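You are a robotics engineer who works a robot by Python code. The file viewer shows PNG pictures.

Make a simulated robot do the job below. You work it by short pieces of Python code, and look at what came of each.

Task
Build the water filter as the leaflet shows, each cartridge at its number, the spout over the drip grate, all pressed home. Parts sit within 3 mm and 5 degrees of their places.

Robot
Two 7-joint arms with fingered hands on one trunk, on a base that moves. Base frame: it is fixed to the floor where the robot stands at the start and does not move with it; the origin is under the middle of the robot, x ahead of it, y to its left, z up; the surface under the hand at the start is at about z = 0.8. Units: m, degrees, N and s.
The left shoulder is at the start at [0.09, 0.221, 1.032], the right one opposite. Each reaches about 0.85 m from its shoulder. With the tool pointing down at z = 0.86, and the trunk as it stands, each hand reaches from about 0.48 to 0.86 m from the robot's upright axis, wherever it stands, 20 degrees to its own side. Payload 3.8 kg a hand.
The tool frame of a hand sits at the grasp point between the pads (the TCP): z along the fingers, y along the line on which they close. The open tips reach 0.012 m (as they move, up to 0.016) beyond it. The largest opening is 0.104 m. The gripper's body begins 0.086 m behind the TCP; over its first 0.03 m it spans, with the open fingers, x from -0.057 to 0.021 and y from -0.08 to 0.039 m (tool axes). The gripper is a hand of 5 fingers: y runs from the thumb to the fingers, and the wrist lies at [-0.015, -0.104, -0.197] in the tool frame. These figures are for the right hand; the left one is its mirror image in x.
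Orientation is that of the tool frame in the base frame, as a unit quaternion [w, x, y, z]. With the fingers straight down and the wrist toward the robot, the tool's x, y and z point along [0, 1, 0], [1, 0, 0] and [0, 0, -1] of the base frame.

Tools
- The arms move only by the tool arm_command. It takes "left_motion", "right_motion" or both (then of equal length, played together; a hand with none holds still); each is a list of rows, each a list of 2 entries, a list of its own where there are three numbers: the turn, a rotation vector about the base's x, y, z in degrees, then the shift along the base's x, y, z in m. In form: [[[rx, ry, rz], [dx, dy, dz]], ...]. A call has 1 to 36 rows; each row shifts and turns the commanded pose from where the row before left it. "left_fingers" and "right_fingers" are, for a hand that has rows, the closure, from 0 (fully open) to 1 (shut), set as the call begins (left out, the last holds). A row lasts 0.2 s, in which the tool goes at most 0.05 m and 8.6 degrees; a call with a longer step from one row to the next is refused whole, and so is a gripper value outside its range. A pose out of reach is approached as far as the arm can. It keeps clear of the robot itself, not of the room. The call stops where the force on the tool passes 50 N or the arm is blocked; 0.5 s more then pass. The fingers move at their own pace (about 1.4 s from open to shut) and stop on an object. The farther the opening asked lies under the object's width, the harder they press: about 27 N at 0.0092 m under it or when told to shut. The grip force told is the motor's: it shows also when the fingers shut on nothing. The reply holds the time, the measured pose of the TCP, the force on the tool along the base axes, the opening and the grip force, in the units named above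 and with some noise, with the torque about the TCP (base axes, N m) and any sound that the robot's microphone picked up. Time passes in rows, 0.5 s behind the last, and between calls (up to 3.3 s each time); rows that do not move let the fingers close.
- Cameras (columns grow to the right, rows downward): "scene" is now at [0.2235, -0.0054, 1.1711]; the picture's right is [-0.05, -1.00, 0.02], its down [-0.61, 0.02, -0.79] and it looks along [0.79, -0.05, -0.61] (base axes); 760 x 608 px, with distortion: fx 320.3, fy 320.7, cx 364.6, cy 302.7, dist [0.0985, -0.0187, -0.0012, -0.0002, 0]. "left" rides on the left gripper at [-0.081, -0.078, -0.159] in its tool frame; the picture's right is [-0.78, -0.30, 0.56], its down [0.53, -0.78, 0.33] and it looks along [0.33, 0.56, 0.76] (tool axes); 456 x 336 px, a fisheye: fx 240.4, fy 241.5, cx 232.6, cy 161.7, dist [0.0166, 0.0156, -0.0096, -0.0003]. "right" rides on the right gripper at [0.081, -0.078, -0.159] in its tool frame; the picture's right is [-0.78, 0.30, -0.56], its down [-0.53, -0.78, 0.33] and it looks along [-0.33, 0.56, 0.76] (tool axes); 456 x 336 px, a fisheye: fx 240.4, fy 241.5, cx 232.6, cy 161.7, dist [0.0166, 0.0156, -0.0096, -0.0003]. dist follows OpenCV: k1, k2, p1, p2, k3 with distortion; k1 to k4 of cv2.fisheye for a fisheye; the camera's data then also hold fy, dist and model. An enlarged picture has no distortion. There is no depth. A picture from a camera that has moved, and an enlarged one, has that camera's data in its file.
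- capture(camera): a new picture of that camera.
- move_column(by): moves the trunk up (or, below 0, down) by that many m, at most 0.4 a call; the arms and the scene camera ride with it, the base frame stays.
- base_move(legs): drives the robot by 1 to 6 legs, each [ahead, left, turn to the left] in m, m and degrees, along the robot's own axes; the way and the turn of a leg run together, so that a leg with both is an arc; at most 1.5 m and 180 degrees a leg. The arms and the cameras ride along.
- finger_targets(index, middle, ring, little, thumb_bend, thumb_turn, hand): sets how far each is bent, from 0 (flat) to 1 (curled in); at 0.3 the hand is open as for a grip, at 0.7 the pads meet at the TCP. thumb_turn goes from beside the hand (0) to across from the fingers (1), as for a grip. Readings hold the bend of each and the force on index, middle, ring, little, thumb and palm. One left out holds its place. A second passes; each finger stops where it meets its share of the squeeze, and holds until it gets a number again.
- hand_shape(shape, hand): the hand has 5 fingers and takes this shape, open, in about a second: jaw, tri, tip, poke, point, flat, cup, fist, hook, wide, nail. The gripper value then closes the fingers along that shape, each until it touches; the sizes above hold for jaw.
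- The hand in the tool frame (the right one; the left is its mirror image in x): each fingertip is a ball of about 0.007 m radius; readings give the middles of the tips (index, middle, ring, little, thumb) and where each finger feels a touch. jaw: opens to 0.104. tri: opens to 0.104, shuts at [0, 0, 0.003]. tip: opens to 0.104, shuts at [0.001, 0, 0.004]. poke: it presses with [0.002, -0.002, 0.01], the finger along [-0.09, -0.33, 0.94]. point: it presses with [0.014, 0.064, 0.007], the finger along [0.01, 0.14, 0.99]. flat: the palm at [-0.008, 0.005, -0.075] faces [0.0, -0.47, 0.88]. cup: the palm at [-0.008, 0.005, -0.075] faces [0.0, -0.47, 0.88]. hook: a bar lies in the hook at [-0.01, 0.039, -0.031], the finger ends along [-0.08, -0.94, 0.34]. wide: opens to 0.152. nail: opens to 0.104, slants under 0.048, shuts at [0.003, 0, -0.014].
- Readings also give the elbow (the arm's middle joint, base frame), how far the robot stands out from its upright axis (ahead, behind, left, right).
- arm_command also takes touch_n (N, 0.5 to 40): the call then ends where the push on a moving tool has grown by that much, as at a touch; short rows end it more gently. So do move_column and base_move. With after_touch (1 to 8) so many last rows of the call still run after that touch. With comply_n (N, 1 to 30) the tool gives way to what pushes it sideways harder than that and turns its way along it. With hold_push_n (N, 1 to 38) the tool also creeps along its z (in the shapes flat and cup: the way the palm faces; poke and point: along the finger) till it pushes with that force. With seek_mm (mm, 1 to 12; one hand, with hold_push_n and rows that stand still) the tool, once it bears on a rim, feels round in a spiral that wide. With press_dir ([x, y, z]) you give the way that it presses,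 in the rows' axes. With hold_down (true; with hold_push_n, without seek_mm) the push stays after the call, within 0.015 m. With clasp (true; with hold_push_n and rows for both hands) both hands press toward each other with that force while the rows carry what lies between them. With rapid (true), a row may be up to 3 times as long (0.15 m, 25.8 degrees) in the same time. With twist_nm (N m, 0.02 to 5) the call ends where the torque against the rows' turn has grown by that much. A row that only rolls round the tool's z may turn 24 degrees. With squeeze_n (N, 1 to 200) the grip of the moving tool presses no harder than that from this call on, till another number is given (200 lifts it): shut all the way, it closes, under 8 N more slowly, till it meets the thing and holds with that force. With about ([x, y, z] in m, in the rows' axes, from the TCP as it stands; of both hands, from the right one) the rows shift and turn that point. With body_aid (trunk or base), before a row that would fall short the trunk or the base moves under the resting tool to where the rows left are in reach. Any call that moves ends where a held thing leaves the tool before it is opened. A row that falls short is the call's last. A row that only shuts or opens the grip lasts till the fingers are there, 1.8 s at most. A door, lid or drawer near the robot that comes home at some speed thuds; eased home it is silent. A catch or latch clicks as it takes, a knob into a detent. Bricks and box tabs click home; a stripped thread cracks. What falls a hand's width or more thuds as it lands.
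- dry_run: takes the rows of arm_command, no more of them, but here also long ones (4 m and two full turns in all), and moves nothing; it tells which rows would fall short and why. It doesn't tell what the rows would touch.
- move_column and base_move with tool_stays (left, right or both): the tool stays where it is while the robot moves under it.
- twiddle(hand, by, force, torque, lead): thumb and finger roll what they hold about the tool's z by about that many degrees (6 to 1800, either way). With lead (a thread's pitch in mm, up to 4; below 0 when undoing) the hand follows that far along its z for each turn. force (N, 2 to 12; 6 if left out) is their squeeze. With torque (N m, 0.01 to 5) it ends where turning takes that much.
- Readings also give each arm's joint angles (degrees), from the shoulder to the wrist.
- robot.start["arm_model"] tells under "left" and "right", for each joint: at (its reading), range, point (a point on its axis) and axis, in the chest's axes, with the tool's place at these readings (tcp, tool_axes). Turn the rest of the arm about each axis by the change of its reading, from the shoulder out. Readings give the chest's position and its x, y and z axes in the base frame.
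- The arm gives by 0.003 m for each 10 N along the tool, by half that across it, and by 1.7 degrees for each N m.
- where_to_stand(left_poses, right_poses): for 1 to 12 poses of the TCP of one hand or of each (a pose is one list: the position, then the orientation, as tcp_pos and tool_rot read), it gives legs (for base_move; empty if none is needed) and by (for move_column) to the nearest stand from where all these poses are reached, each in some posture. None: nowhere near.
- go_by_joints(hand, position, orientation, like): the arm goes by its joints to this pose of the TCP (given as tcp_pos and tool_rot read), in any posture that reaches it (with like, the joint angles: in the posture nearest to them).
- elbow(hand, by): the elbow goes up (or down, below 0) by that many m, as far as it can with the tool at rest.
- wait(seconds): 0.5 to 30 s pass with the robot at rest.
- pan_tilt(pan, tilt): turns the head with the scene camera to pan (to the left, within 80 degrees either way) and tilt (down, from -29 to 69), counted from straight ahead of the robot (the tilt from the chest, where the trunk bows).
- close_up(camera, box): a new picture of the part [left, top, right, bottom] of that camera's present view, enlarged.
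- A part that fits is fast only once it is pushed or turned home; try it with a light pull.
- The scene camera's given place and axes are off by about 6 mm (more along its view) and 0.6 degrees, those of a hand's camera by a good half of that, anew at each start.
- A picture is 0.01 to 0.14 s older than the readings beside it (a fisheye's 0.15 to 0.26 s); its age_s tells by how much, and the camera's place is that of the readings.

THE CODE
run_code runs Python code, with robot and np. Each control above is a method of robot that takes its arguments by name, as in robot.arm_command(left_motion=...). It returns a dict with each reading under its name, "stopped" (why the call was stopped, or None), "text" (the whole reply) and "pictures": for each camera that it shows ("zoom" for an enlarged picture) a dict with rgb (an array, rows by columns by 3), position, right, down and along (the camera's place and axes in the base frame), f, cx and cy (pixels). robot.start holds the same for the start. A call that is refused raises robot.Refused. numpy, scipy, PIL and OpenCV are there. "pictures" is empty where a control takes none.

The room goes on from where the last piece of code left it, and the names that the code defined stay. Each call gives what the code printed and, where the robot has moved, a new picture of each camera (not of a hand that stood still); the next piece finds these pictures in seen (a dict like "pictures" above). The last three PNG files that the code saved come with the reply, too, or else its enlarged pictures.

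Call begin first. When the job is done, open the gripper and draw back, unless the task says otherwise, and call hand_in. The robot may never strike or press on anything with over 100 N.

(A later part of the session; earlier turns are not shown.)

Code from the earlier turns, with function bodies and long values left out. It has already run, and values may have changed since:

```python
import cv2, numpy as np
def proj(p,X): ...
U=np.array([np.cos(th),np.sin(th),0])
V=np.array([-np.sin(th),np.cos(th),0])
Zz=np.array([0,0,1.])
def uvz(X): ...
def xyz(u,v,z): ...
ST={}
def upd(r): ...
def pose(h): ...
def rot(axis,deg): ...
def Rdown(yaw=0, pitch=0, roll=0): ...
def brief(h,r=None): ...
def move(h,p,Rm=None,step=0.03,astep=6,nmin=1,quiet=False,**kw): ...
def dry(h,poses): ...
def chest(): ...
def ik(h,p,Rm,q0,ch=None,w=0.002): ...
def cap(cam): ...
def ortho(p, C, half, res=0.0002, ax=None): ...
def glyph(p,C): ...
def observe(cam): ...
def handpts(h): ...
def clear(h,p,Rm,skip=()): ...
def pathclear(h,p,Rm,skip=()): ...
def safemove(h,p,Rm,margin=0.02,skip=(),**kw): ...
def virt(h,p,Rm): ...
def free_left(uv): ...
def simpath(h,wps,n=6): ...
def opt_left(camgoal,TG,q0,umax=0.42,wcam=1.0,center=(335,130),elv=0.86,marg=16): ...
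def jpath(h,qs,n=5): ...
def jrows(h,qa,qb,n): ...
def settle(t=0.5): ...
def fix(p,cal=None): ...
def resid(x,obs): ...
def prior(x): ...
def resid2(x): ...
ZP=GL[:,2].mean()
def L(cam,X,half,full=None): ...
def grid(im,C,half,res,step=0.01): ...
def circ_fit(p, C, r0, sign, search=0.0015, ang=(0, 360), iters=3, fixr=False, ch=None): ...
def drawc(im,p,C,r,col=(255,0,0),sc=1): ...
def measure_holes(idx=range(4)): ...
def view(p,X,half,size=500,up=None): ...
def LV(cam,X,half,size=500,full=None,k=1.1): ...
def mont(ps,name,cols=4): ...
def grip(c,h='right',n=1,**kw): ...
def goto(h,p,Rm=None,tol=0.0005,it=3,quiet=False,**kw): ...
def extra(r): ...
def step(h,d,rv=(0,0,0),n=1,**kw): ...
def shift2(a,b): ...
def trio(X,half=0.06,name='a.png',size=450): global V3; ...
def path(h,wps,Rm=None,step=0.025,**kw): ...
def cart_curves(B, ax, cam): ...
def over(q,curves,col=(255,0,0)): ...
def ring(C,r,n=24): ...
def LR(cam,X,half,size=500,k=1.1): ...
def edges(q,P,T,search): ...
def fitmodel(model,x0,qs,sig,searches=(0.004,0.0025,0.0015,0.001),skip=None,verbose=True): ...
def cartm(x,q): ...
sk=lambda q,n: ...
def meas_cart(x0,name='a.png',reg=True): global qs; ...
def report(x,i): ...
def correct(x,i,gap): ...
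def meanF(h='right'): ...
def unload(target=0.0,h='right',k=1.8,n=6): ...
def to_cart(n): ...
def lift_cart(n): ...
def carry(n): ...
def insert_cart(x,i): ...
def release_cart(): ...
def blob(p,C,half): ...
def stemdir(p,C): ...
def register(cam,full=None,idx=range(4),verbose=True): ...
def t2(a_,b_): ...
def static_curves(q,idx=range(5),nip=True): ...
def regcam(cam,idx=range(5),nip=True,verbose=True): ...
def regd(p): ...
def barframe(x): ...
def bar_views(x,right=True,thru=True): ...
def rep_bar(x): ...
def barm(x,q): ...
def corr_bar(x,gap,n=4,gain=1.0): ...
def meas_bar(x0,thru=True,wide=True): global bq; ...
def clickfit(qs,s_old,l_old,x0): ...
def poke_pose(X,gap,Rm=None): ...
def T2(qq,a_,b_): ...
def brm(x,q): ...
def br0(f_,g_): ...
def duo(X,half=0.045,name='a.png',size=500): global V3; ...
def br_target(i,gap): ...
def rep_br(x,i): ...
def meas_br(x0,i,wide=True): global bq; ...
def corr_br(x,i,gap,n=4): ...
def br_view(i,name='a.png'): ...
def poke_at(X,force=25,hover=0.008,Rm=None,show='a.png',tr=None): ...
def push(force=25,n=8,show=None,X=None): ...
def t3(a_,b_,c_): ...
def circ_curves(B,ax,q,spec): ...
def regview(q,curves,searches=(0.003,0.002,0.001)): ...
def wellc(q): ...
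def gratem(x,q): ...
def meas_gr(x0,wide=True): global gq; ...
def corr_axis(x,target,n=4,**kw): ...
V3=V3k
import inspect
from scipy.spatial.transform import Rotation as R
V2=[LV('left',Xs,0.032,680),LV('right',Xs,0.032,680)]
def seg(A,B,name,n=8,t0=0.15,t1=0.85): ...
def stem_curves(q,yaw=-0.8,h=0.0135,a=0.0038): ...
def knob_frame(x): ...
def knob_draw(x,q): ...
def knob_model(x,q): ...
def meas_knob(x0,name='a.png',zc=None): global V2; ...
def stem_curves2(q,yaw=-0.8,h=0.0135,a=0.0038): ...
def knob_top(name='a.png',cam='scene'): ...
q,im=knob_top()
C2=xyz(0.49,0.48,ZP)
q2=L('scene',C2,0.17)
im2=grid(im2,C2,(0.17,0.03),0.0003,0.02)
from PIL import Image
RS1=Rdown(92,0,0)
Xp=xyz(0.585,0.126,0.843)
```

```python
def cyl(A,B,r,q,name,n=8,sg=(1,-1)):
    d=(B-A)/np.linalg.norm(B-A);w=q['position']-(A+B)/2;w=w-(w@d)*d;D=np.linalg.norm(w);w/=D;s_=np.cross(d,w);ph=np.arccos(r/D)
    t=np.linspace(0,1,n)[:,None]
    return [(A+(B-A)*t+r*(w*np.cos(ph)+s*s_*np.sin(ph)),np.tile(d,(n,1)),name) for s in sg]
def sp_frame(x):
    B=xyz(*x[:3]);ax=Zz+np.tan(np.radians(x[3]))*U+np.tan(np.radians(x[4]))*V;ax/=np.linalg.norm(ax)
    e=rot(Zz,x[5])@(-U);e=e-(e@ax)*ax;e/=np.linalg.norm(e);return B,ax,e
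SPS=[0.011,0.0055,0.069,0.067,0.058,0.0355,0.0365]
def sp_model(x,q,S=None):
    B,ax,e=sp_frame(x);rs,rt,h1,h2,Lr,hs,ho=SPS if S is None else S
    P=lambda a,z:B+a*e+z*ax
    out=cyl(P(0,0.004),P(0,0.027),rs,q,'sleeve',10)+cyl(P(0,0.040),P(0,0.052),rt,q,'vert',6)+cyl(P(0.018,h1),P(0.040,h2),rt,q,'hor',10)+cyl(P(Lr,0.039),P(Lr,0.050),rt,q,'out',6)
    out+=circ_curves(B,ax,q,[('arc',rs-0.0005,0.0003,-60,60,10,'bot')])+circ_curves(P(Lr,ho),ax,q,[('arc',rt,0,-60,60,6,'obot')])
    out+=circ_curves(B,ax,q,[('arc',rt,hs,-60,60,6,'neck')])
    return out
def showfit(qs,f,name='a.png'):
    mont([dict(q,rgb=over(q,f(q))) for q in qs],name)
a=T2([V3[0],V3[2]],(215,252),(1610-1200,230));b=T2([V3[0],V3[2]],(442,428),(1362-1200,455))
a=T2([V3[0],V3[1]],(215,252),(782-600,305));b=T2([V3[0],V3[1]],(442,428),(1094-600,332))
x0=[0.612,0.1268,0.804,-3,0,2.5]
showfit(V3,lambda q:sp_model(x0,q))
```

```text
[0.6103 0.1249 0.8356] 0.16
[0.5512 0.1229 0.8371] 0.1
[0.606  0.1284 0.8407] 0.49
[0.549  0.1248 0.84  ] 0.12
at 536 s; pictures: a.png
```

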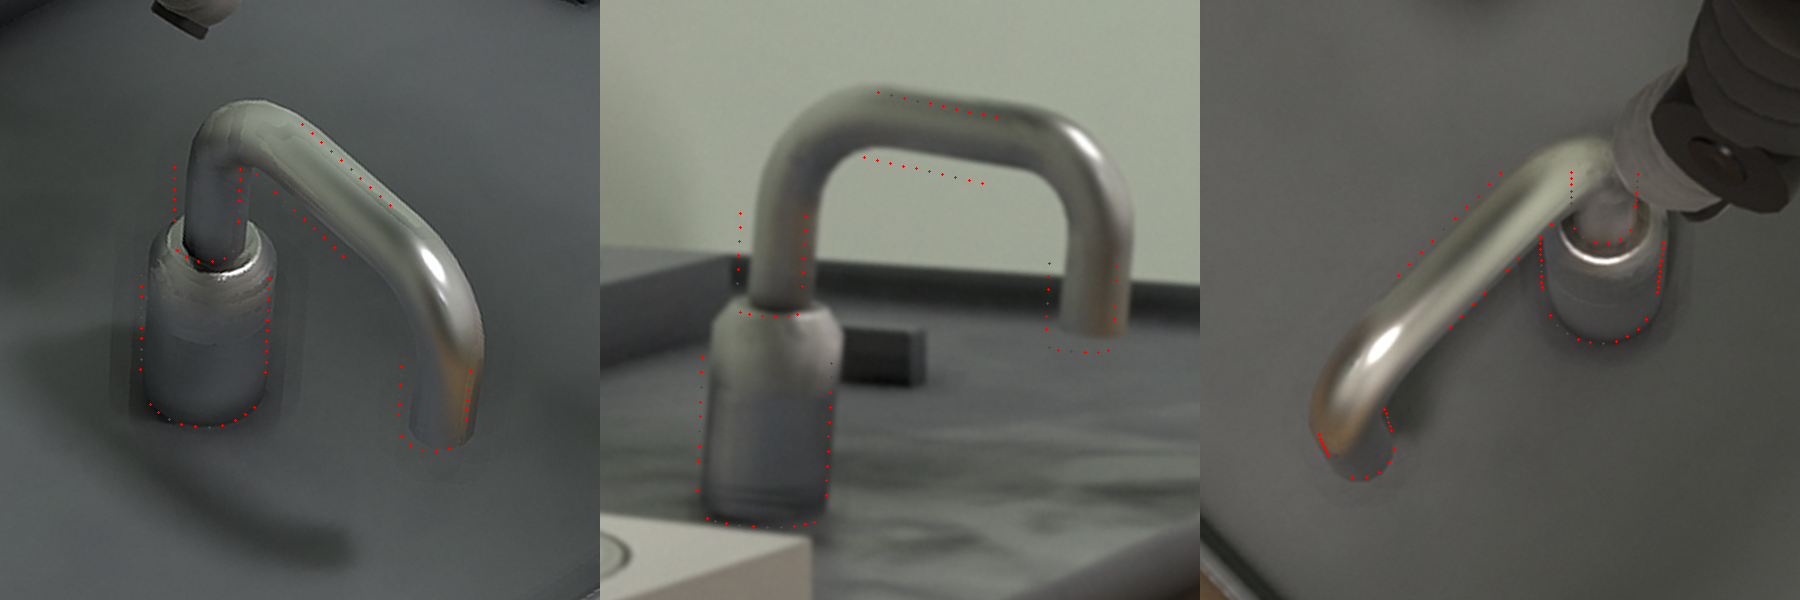

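```python
def shifted(cs,q,o):
    d=o[0]*q['right']+o[1]*q['down'];return [(P+d,T,n) for P,T,n in cs]
def sp_full(x,q):
    cs=sp_model(x[:6],q,x[6:13])
    if q['cam']=='left': cs=shifted(cs,q,x[13:15])
    if q['cam']=='right': cs=shifted(cs,q,x[15:17])
    return cs
x0=[0.612,0.1258,0.8045,-4,-1,2.5]+[0.011,0.0053,0.070,0.069,0.058,0.0355,0.0375]+[0,0,0,0]
sig=[.003,.003,.001,3,3,3]+[.0005,.0005,.002,.002,.001,.002,.002]+[.002,.002,.001,.001]
xs=fitmodel(sp_full,x0,V3,sig,searches=(0.002,0.0015,0.001),skip=lambda q,n:q['cam']=='right' and n in('vert','out'))
print(np.round(xs,4))
showfit(V3,lambda q:sp_full(xs,q))
```

```text
scene {'sleeve': (17, 0.1), 'vert': (12, 0.07), 'hor': (20, 0.18), 'out': (10, 0.05), 'bot': (9, 0.08), 'obot': (6, 0.04), 'neck': (3, 0.26)}
   left {'sleeve': (18, 0.05), 'vert': (12, 0.08), 'hor': (16, 0.11), 'out': (9, 0.28), 'bot': (7, 0.16), 'obot': (6, 0.04), 'neck': (6, 0.1)}
   right {'sleeve': (20, 0.1), 'hor': (19, 0.27), 'bot': (9, 0.25), 'obot': (6, 0.1), 'neck': (6, 0.41)}
[ 0.6119  0.1266  0.8041 -5.1287 -0.705   2.425   0.0109  0.0053  0.0705  0.0702  0.0583  0.0351  0.0402  0.0002 -0.0009  0.0011 -0.0005]
at 536 s; pictures: a.png
```

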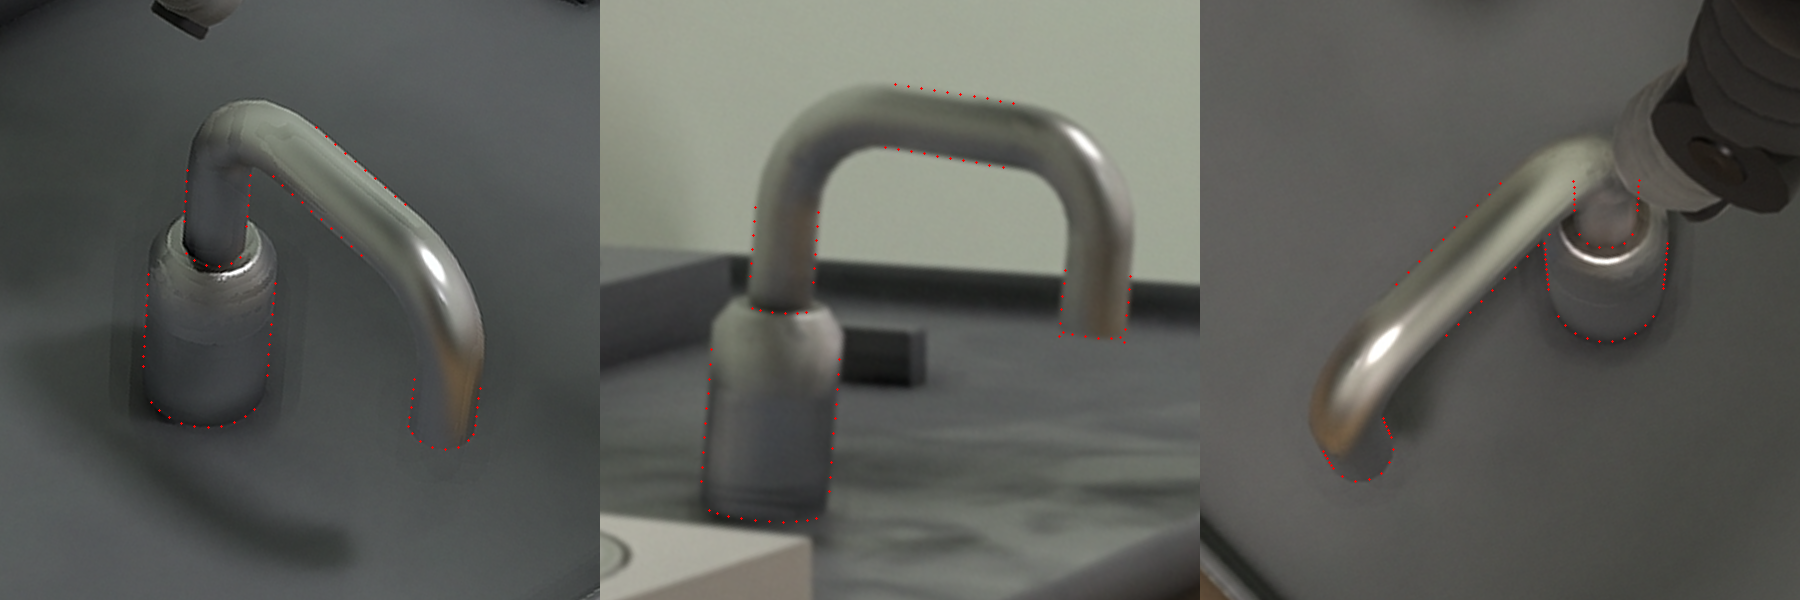

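```python
SPS=[0.0109,0.0053,0.0704,0.0703,0.0583,0.0351,0.0402]
B,ax,e=sp_frame(xs[:6])
RS1=np.column_stack([e,np.cross(-ax,e),-ax])
G=B+0.026*e+0.0703*ax
Tg=G+0.0033*ax
print(uvz(Tg),[uvz(RS1[:,i]) for i in range(3)])
r=move('right',Tg+0.03*ax,RS1,step=0.01,right_fingers=0.72)
r=goto('right',Tg+0.012*ax,RS1,it=1,tol=0.0015,step=0.006)
r=move('right',Tg,RS1,step=0.004,touch_n=2);settle()
print(ST['right_fingertips'])
trio(G-0.01*Zz,0.04,'a.png',size=600)
```

```text
[0.5794 0.1246 0.8751] [array([-0.9951, -0.0414, -0.0898]), array([-0.0423,  0.9991,  0.0085]), array([ 0.0894,  0.0123, -0.9959])]
right uvz [0.5778 0.1244 0.9053] F [0.9, 0.7, -0.5] M [-0.01, 0.02, -0.03] w 0.028 gf 0.0 ff [0.0, 0.0, 0.0, 0.0, 0.0, 0.0] stop: None
   err [ 1.0331 -0.2801  0.3166] [ 0.0341  0.3517 -0.1682] J [75.0, 62.2, -70.2, 75.3, 117.1, -78.5, -86.3]
   e [-0.7 -0.  -2. ] 0.45
right uvz [0.5781 0.1249 0.8878] F [-0.1, -0.5, 0.1] M [-0.06, -0.03, 0.0] w 0.0304 gf 0.1 ff [0.1, 0.0, 0.1, 0.1, 0.0, 0.0] stop: None
   err [-0.1  0.5  0.7] [0.13 0.34 0.29] J [76.3, 61.8, -74.0, 74.1, 118.7, -76.8, -88.5]
right uvz [0.5798 0.1258 0.8762] F [0.4, -0.4, -0.3] M [-0.04, 0.01, -0.04] w 0.0304 gf 0.1 ff [0.0, 0.0, 0.0, 0.0, 0.1, 0.1] stop: None
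   err [0.7894 0.9008 1.0943] [ 0.2898 -0.267  -0.2641] J [74.6, 61.4, -73.8, 73.4, 118.9, -75.2, -89.8]
[[0.0094, 0.0224, 0.0042], [-0.009, 0.0222, 0.0039], [-0.0253, -0.0067, -0.0555], [-0.0363, -0.0072, -0.0617], [0.0003, -0.0231, 0.003]]
at 541 s; pictures: scene, right, a.png
```

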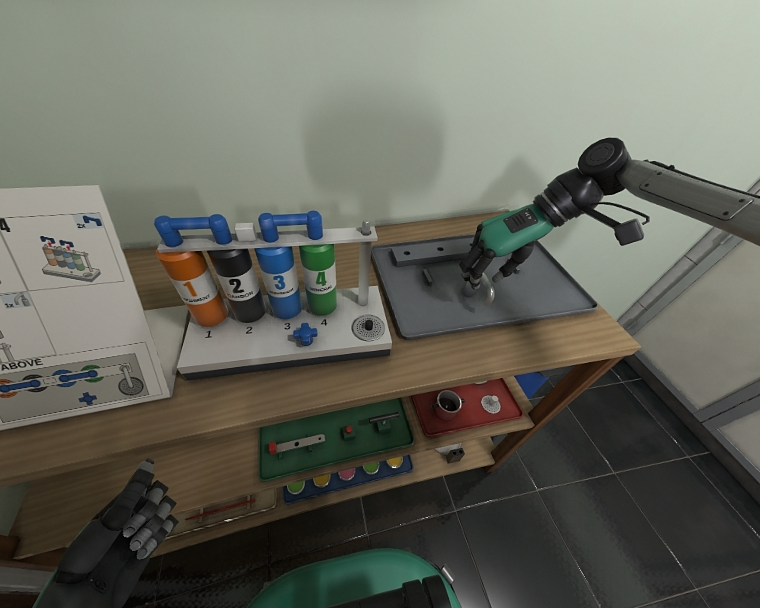

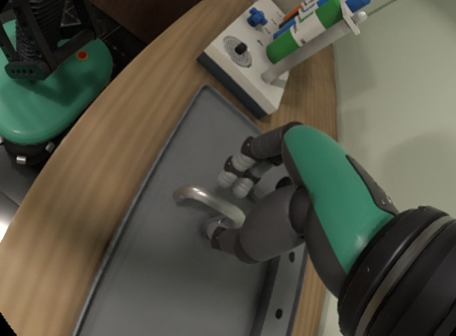

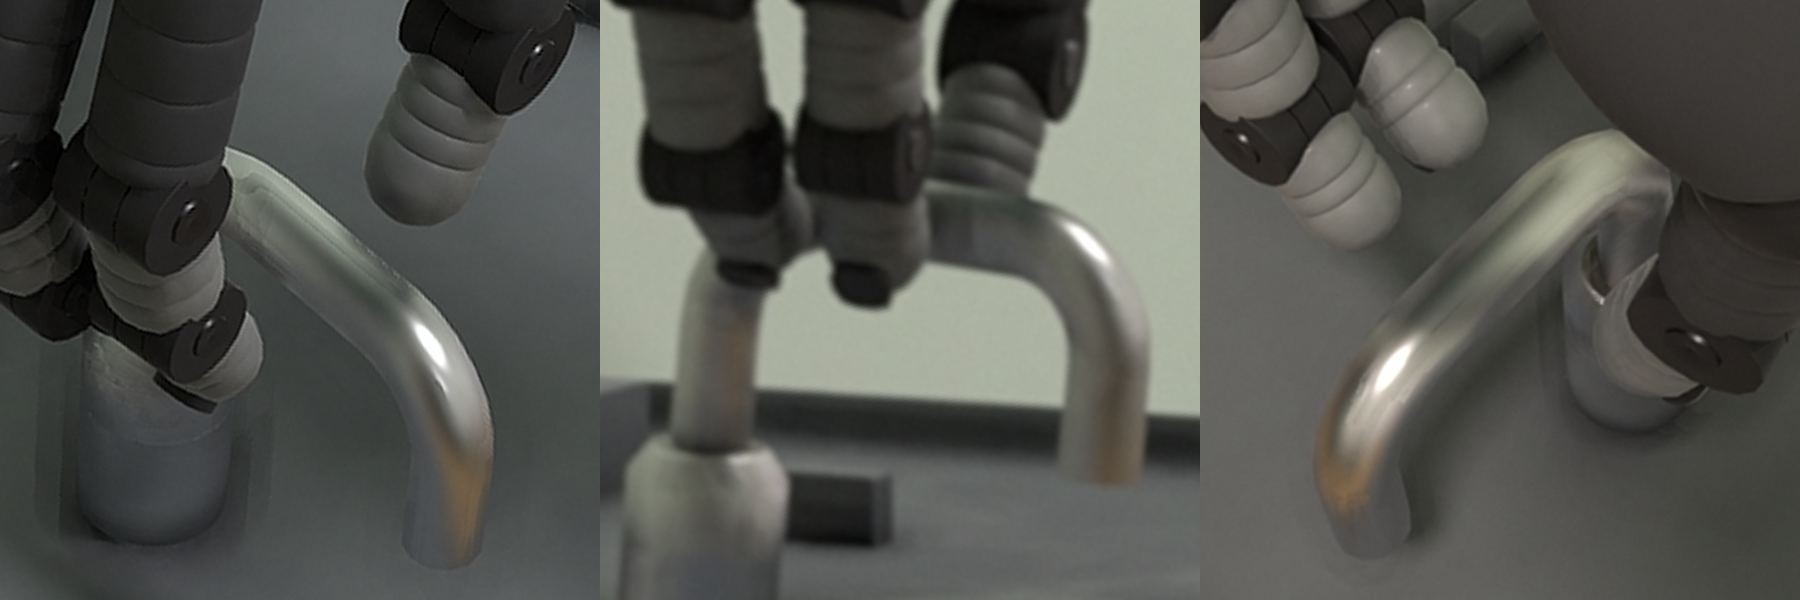

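```python
T2([V3[0],V3[2]],(420,175),(1650-1200,343));T2([V3[0],V3[2]],(215,352),(1353-1200,203));print('tube',uvz(G))
step('right',xyz(0,-0.0006,-0.0006),n=1)
r=grip(0.84,n=2,squeeze_n=8);brief('right')
r=grip(1.0,n=4,squeeze_n=8);brief('right');extra(r);settle();print(ST['right_fingertips'])
trio(G-0.01*Zz,0.045,'a.png',size=600)
```

```text
[0.5826 0.102  0.8703] 0.38
[0.5726 0.1452 0.8697] 1.12
tube [0.5797 0.1247 0.8718]
right uvz [0.5801 0.1248 0.8753] F [-0.6, -0.2, -0.3] M [-0.02, 0.03, -0.01] w 0.0169 gf 0.1 ff [0.0, 0.1, 0.0, 0.1, 0.0, 0.0] stop: None
right uvz [0.58   0.1247 0.8751] F [-0.2, 0.9, -0.2] M [0.0, 0.0, 0.01] w 0.0079 gf 8.1 ff [3.8, 3.7, 0.0, 0.0, 7.5, 0.0] stop: None
  > left_mean force: [0.23, 0.0, -0.01]
  > right_mean force: [-0.06, 0.28, 0.2]
  > right_touch: [[0.0095, 0.005, 0.0041], [-0.0088, 0.0045, 0.0036], -, -, [0.0, -0.0059, 0.0028]]
[[0.0094, 0.0105, 0.0047], [-0.0083, 0.0106, 0.0042], [-0.0241, -0.006, -0.0644], [-0.0358, -0.0066, -0.0704], [-0.001, -0.011, 0.0029]]
at 545 s; pictures: scene, right, a.png
```

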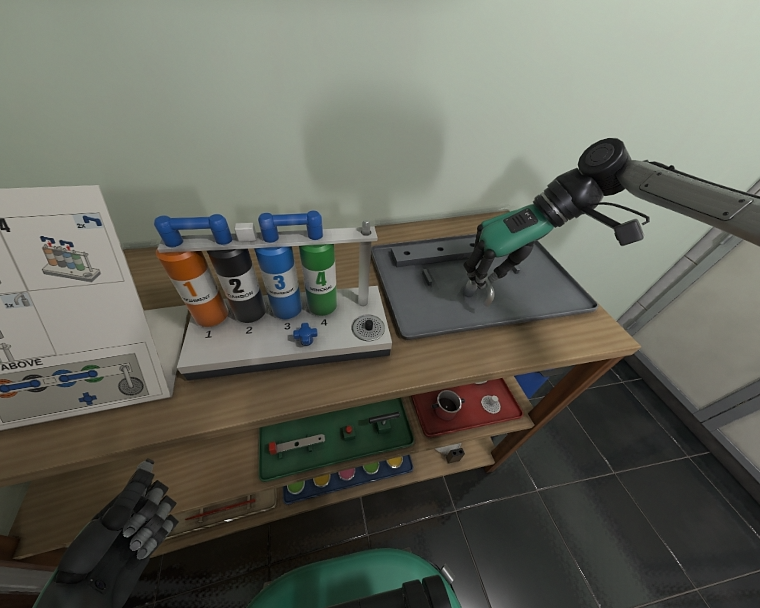

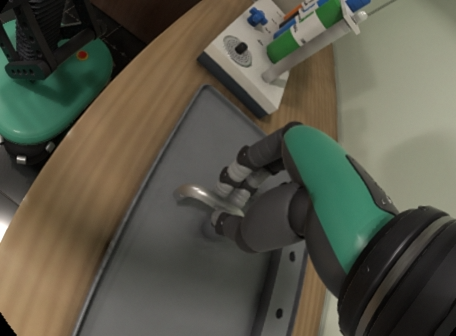

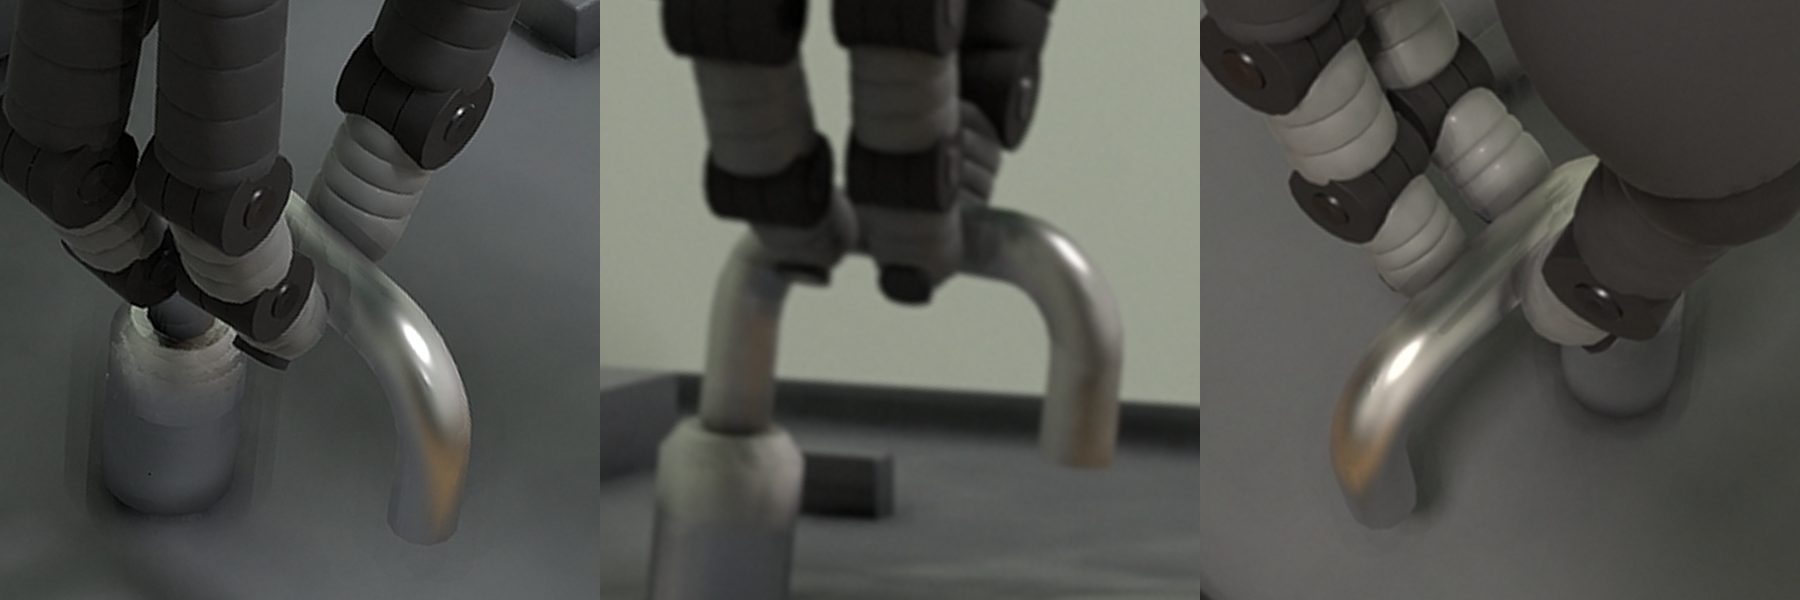

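```python
r=step('right',0.008*(ax+Zz)/2,n=4,touch_n=4);brief('right');extra(r)
if not r['stopped']:
    r=step('right',0.012*(ax+Zz)/2,n=4,touch_n=4);brief('right');extra(r)
settle()
trio(G-0.022*Zz+0.006*U,0.06,'a.png',size=600)
```

```text
right uvz [0.5792 0.1255 0.8835] F [0.2, -0.7, -0.8] M [-0.06, -0.01, -0.03] w 0.0079 gf 7.8 ff [3.9, 3.7, 0.0, 0.0, 7.5, 0.0] stop: None
  > right_touch: [[0.0088, 0.0052, 0.0034], [-0.0088, 0.0043, 0.0033], -, -, [-0.0003, -0.006, 0.0034]]
right uvz [0.5793 0.1244 0.8957] F [0.0, 0.6, -1.0] M [0.01, 0.0, -0.02] w 0.0077 gf 7.4 ff [3.5, 3.6, 0.1, 0.0, 7.0, 0.0] stop: None
  > right_touch: [[0.0084, 0.0049, 0.0041], [-0.0088, 0.0048, 0.0038], -, -, [0.0004, -0.0056, 0.0029]]
at 548 s; pictures: scene, right, a.png
```

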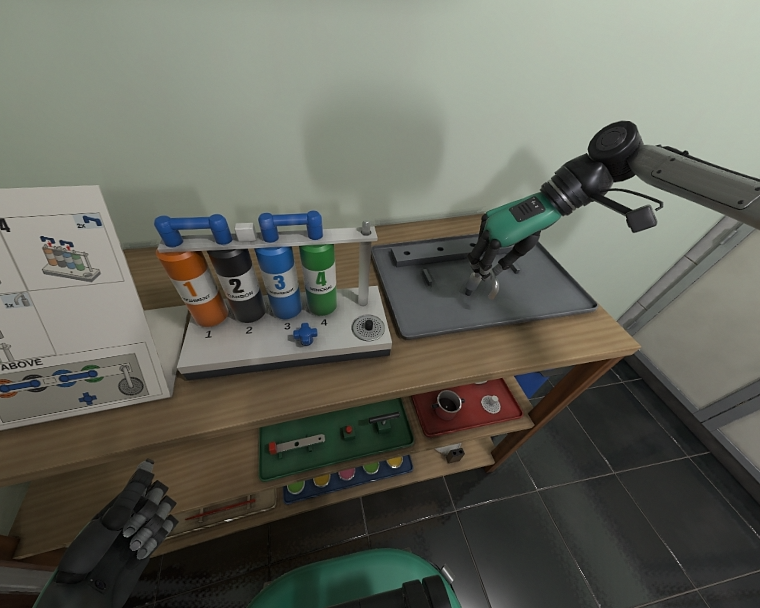

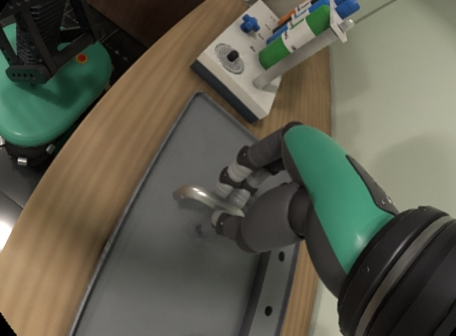

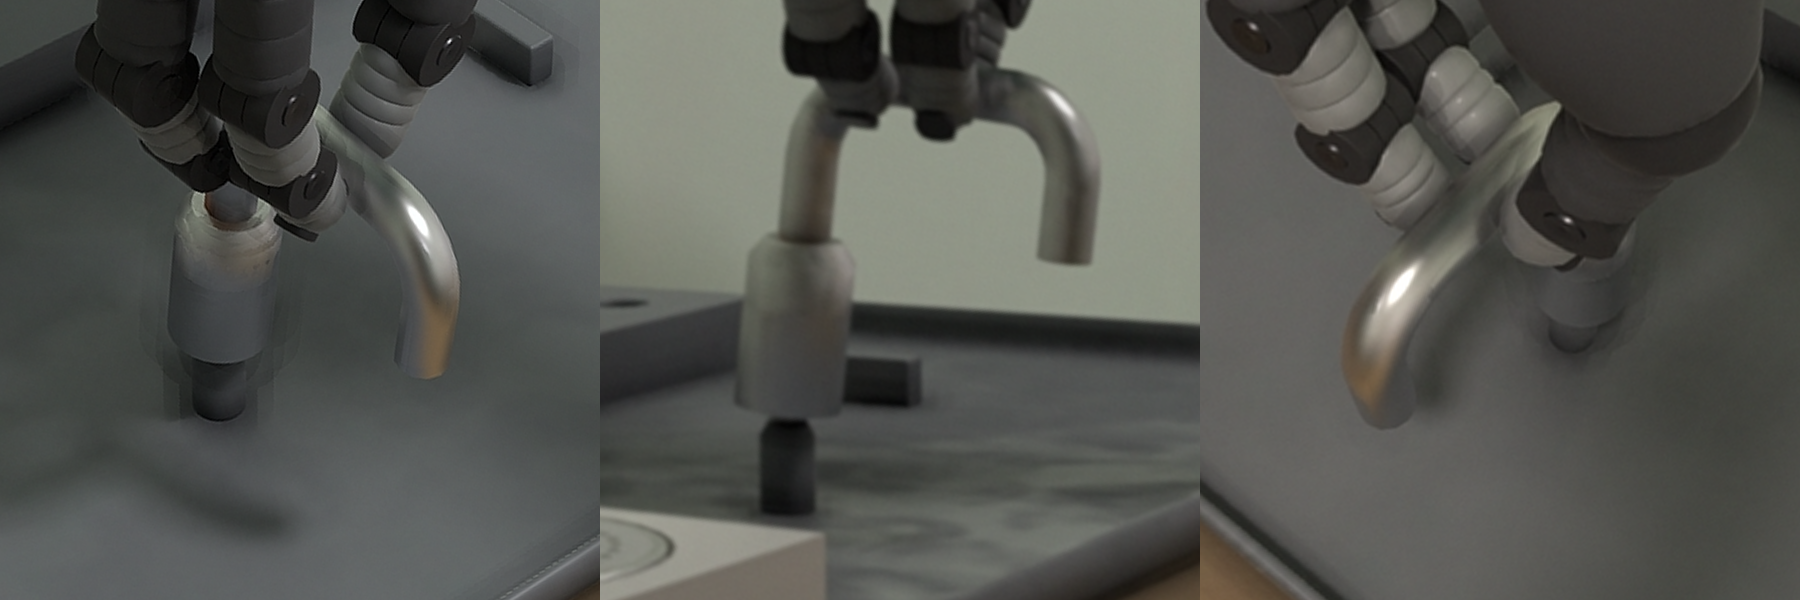

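```python
RS2=Rdown(90-0.8,0,0)
eT=rot(Zz,-0.8)@(-U)
Tover=xyz(0.5817,0.354,1.0205+0.018)+0.026*eT+(0.0703+0.0033)*Zz
print(uvz(Tover))
r=step('right',(0,0,0.02),n=3)
r=path('right',[(xyz(0.575,0.13,0.97),RS2),(xyz(0.556,0.22,1.12),RS2),(xyz(0.556,0.30,1.12),RS2)],step=0.015);settle()
pr,Rr=pose('right')
trio(pr+xyz(0.01,0.01,-0.05),0.075,'a.png',size=600)
```

```text
[0.5557 0.3544 1.1121]
right uvz [0.5563 0.3009 1.12  ] F [0.7, -0.1, -0.3] M [-0.02, -0.03, 0.0] w 0.0077 gf 8.2 ff [3.5, 3.5, 0.0, 0.0, 6.9, 0.0] stop: None
  > right_touch: [[0.0093, 0.0049, 0.0036], [-0.0085, 0.0051, 0.0027], -, -, [-0.0001, -0.006, 0.0035]]
[97.9, 47.1, -67.6, 85.5, 116.7, -88.2, -45.1]
at 555 s; pictures: scene, right, a.png
```

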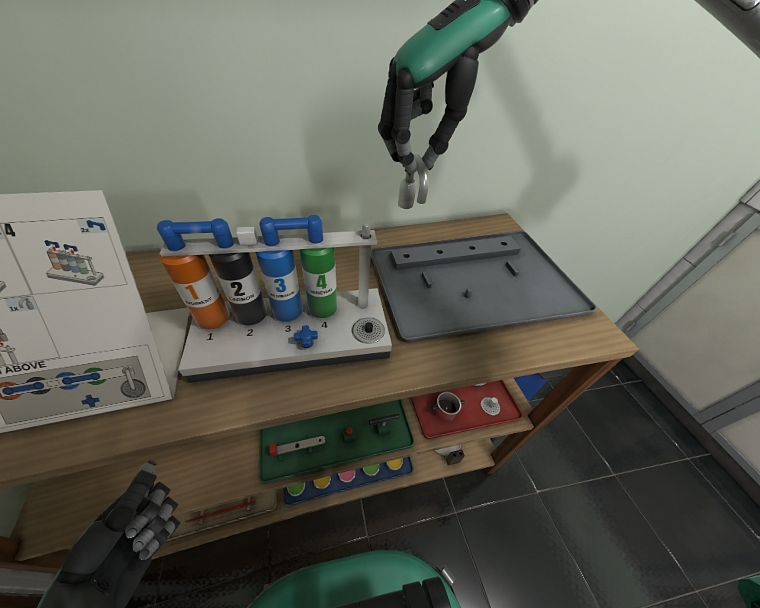

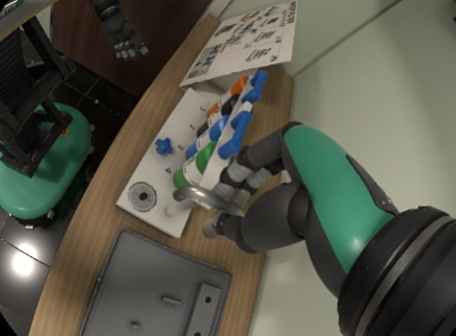

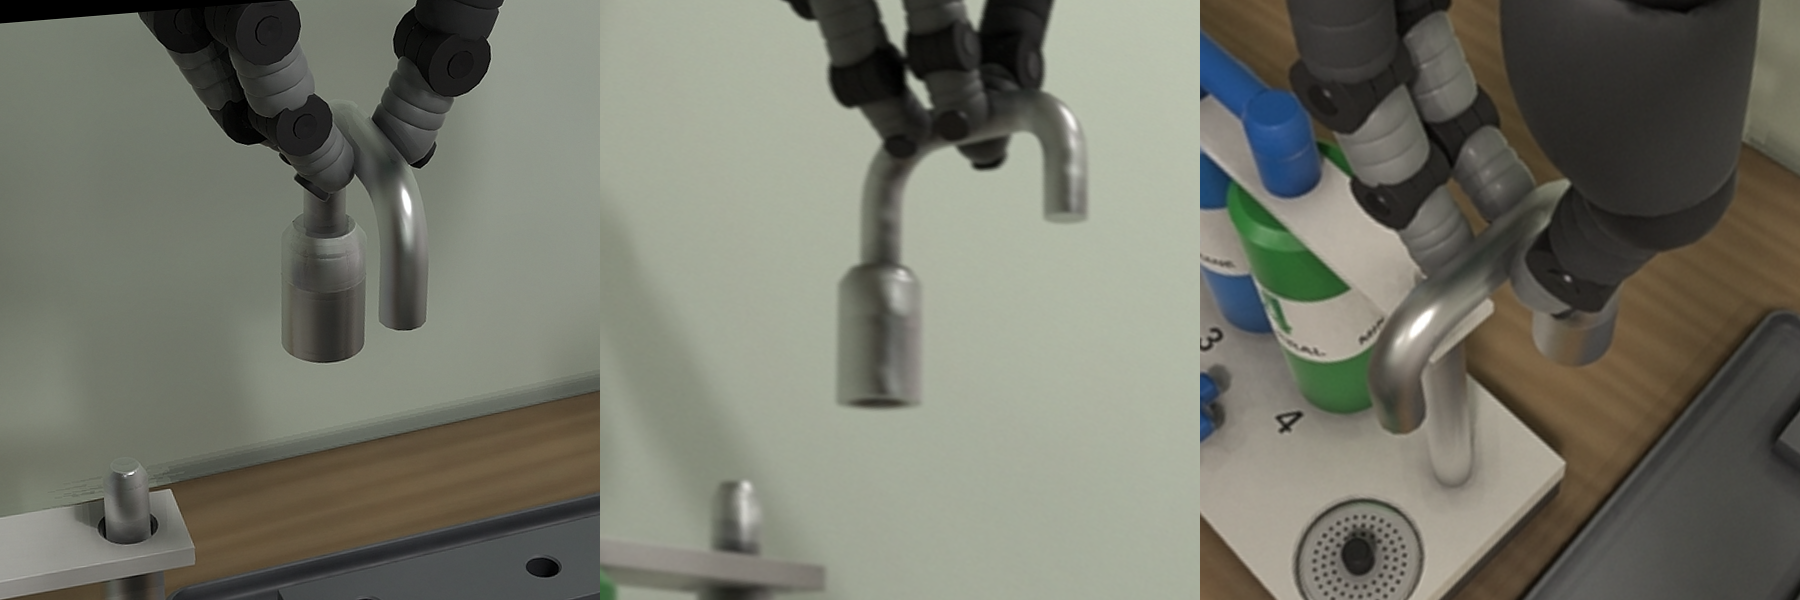

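```python
r=path('right',[Tover+[0,0,0.004],Tover-[0,0,0.008]],RS2,step=0.01);settle()
Xn=xyz(0.565,0.354,1.052)
def sp_views(X=Xn,half=0.06,size=700):
    global V2
    V2=[LV('scene',X,half,size),LV('left',X,half,size)];return V2
def nip_curves(q):
    B=xyz(0.5817,0.354,1.001)
    return cyl(B+0.003*Zz,B+0.013*Zz,0.006,q,'nip',8)+cyl(B-0.035*Zz,B-0.02*Zz,0.009,q,'ris',6)+circ_curves(B,Zz,q,[('arc',0.0038,0.0195,*((120,240) if q['position'][2]>1.02 else (-60,60)),6,'tip')])
def sp_guess():
    pr,Rr=pose('right');e=Rr[:,0];ax=-Rr[:,2];B=uvz(pr-0.026*e-0.0736*ax);a=uvz(ax);ee=uvz(e)
    return [B[0],B[1],B[2],np.degrees(a[0]/a[2]),np.degrees(a[1]/a[2]),np.degrees(np.arctan2(-ee[1],-ee[0]))]
sp_views();x0=sp_guess();print(np.round(x0,4))
showfit(V2,lambda q:sp_model(x0,q)+nip_curves(q))
```

```text
right uvz [0.556  0.3542 1.1032] F [-0.1, -0.3, -0.1] M [0.01, 0.02, 0.0] w 0.0063 gf 8.0 ff [4.1, 3.1, 0.0, 0.0, 7.2, 0.0] stop: None
  > right_touch: [[0.0089, 0.004, 0.0029], [-0.0093, 0.0056, 0.0047], -, -, [-0.0003, -0.0063, 0.0023]]
[98.5, 42.1, -70.5, 87.2, 115.2, -82.7, -40.4]
[ 0.5818  0.3543  1.0297  0.1713 -0.3195 -0.6656]
at 557 s; pictures: scene, right, a.png
```

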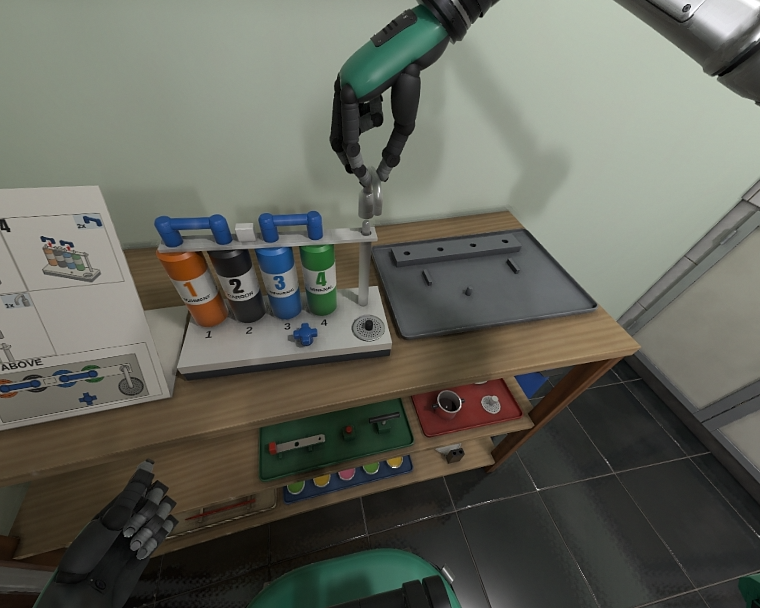

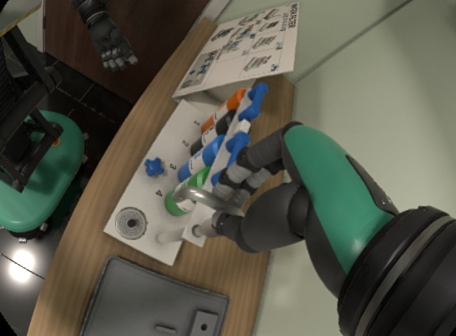

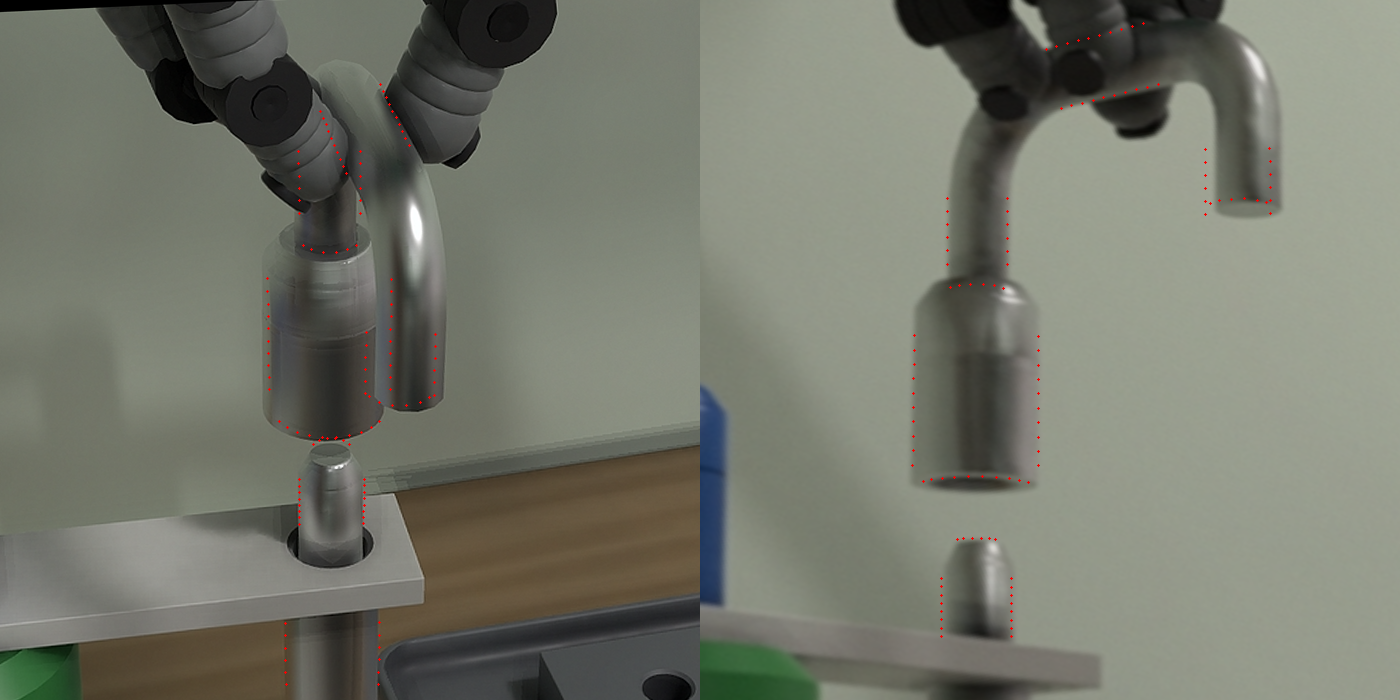

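```python
def nip_curves(q):
    B=xyz(0.5817,0.354,1.001)
    return cyl(B+0.003*Zz,B+0.012*Zz,0.0057,q,'nip',8)+circ_curves(B,Zz,q,[('arc',0.0035,0.019,*((130,230) if q['position'][2]>1.02 else (-60,60)),6,'tip')])
def sp_fitcurves(x,q):
    B,ax,e=sp_frame(x);rs,rt,h1,h2,Lr,hs,ho=SPS;P=lambda a,z:B+a*e+z*ax
    if q['cam']=='scene':
        c=cyl(P(0,0.003),P(0,0.027),rs,q,'sleeve',12)
        c=[min(c,key=lambda k:proj(q,k[0])[:,0].mean())]
        o=cyl(P(Lr,0.042),P(Lr,0.055),rt,q,'out',8);c+=[max(o,key=lambda k:proj(q,k[0])[:,0].mean())]
        c+=cyl(P(0,0.037),P(0,0.042),rt,q,'vert',4)
        c+=circ_curves(B,ax,q,[('arc',rs,0.0,-70,50,12,'bot')])+circ_curves(P(Lr,ho),ax,q,[('arc',rt,0,-60,60,8,'obot')])
    else:
        c=cyl(P(0,0.003),P(0,0.027),rs,q,'sleeve',12)+cyl(P(0,0.039),P(0,0.053),rt,q,'vert',8)+cyl(P(Lr,0.042),P(Lr,0.054),rt,q,'out',8)
        c+=circ_curves(B,ax,q,[('arc',rs,0.0,120,240,10,'bot')])+circ_curves(P(Lr,ho),ax,q,[('arc',rt,0,120,240,6,'obot')])
    return c
for q in V2: regview(q,nip_curves(q),(0.0015,0.001))
x0[1]+=0.001
x1=fitmodel(sp_fitcurves,x0,V2,[.003,.003,.003,3,3,3],searches=(0.002,0.0015,0.001));print(np.round(x1,4))
showfit(V2,lambda q:sp_fitcurves(x1,q)+nip_curves(q))
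```

```text
scene shift mm [-0.3 -0.5] med 0.26 22
   left shift mm [ 0.4 -0.1] med 0.12 22
   scene {'sleeve': (12, 0.07), 'out': (8, 0.04), 'vert': (7, 0.15), 'bot': (12, 0.13), 'obot': (8, 0.85)}
   left {'sleeve': (24, 0.07), 'vert': (16, 0.1), 'out': (16, 0.07), 'bot': (10, 1.35), 'obot': (6, 0.21)}
[ 0.5817  0.3553  1.0295 -0.0423 -0.8789  1.6417]
at 557 s; pictures: a.png
```

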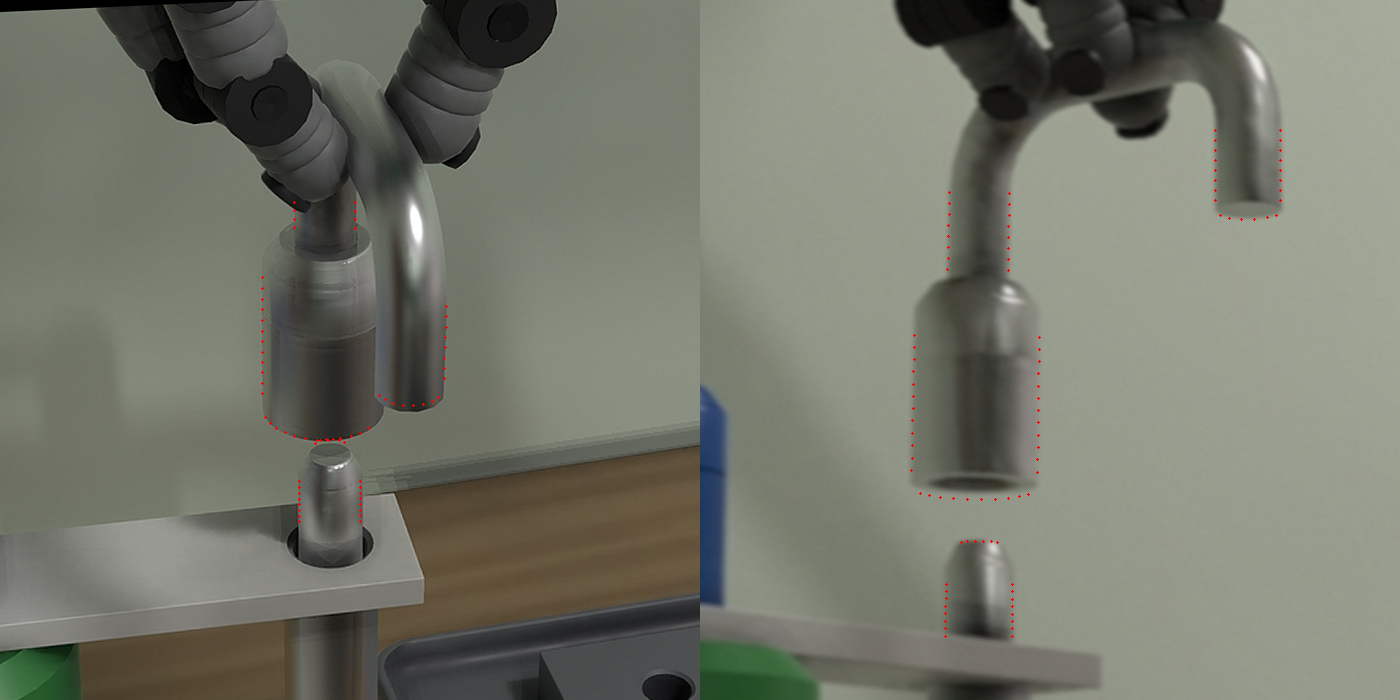

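```python
def sp_correct(x,dz=0,yaw=-0.9,n=3,tgt=(0.5817,0.354),**kw):
    B,ax,e=sp_frame(x);Bt,axt,et=sp_frame([tgt[0],tgt[1],x[2]+dz,0,0,yaw])
    D=np.column_stack([et,np.cross(axt,et),axt])@np.column_stack([e,np.cross(ax,e),ax]).T
    rv=np.degrees(R.from_matrix(D).as_rotvec());print('rv',uvz(rv),'d',uvz(Bt-B))
    return step('right',Bt-B,rv,n=n,about=list(map(float,B-pose('right')[0])),**kw)
r=sp_correct(x1,-0.005,tgt=(0.5817,0.3541));settle();brief('right');extra(r)
sp_views(xyz(0.565,0.354,1.048))
for q in V2: regview(q,[c for c in nip_curves(q) if not(q['cam']=='scene' and c[2]=='tip')],(0.0015,0.001))
x2=fitmodel(sp_fitcurves,[0.5817,0.354,1.0245,0,0,-0.9],V2,[.003,.003,.003,3,3,3],searches=(0.002,0.0015,0.001));print(np.round(x2,4))
showfit(V2,lambda q:sp_fitcurves(x2,q)+nip_curves(q))
```

```text
rv [-0.8778  0.0618 -2.5412] d [ 0.     -0.0012 -0.005 ]
right uvz [0.5561 0.3555 1.0993] F [0.7, -0.2, -0.5] M [0.01, -0.04, -0.02] w 0.0062 gf 7.8 ff [4.1, 3.1, 0.0, 0.1, 7.3, 0.0] stop: None
  > right_touch: [[0.0082, 0.0038, 0.0044], [-0.009, 0.0049, 0.0038], -, -, [-0.0001, -0.0059, 0.0029]]
   scene shift mm [-0.3 32.8] med 0.13 16
   left shift mm [ 0.6 -0.1] med 0.1 22
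   scene {'sleeve': (3, 0.92), 'vert': (7, 0.07), 'bot': (7, 0.36), 'obot': (5, 0.13)}
   left {'sleeve': (24, 0.04), 'vert': (16, 0.17), 'out': (16, 0.07), 'bot': (10, 0.13), 'obot': (6, 0.02)}
[ 0.5831  0.3524  1.026  -0.7337  1.0776 -0.79  ]
at 558 s; pictures: scene, right, a.png
```

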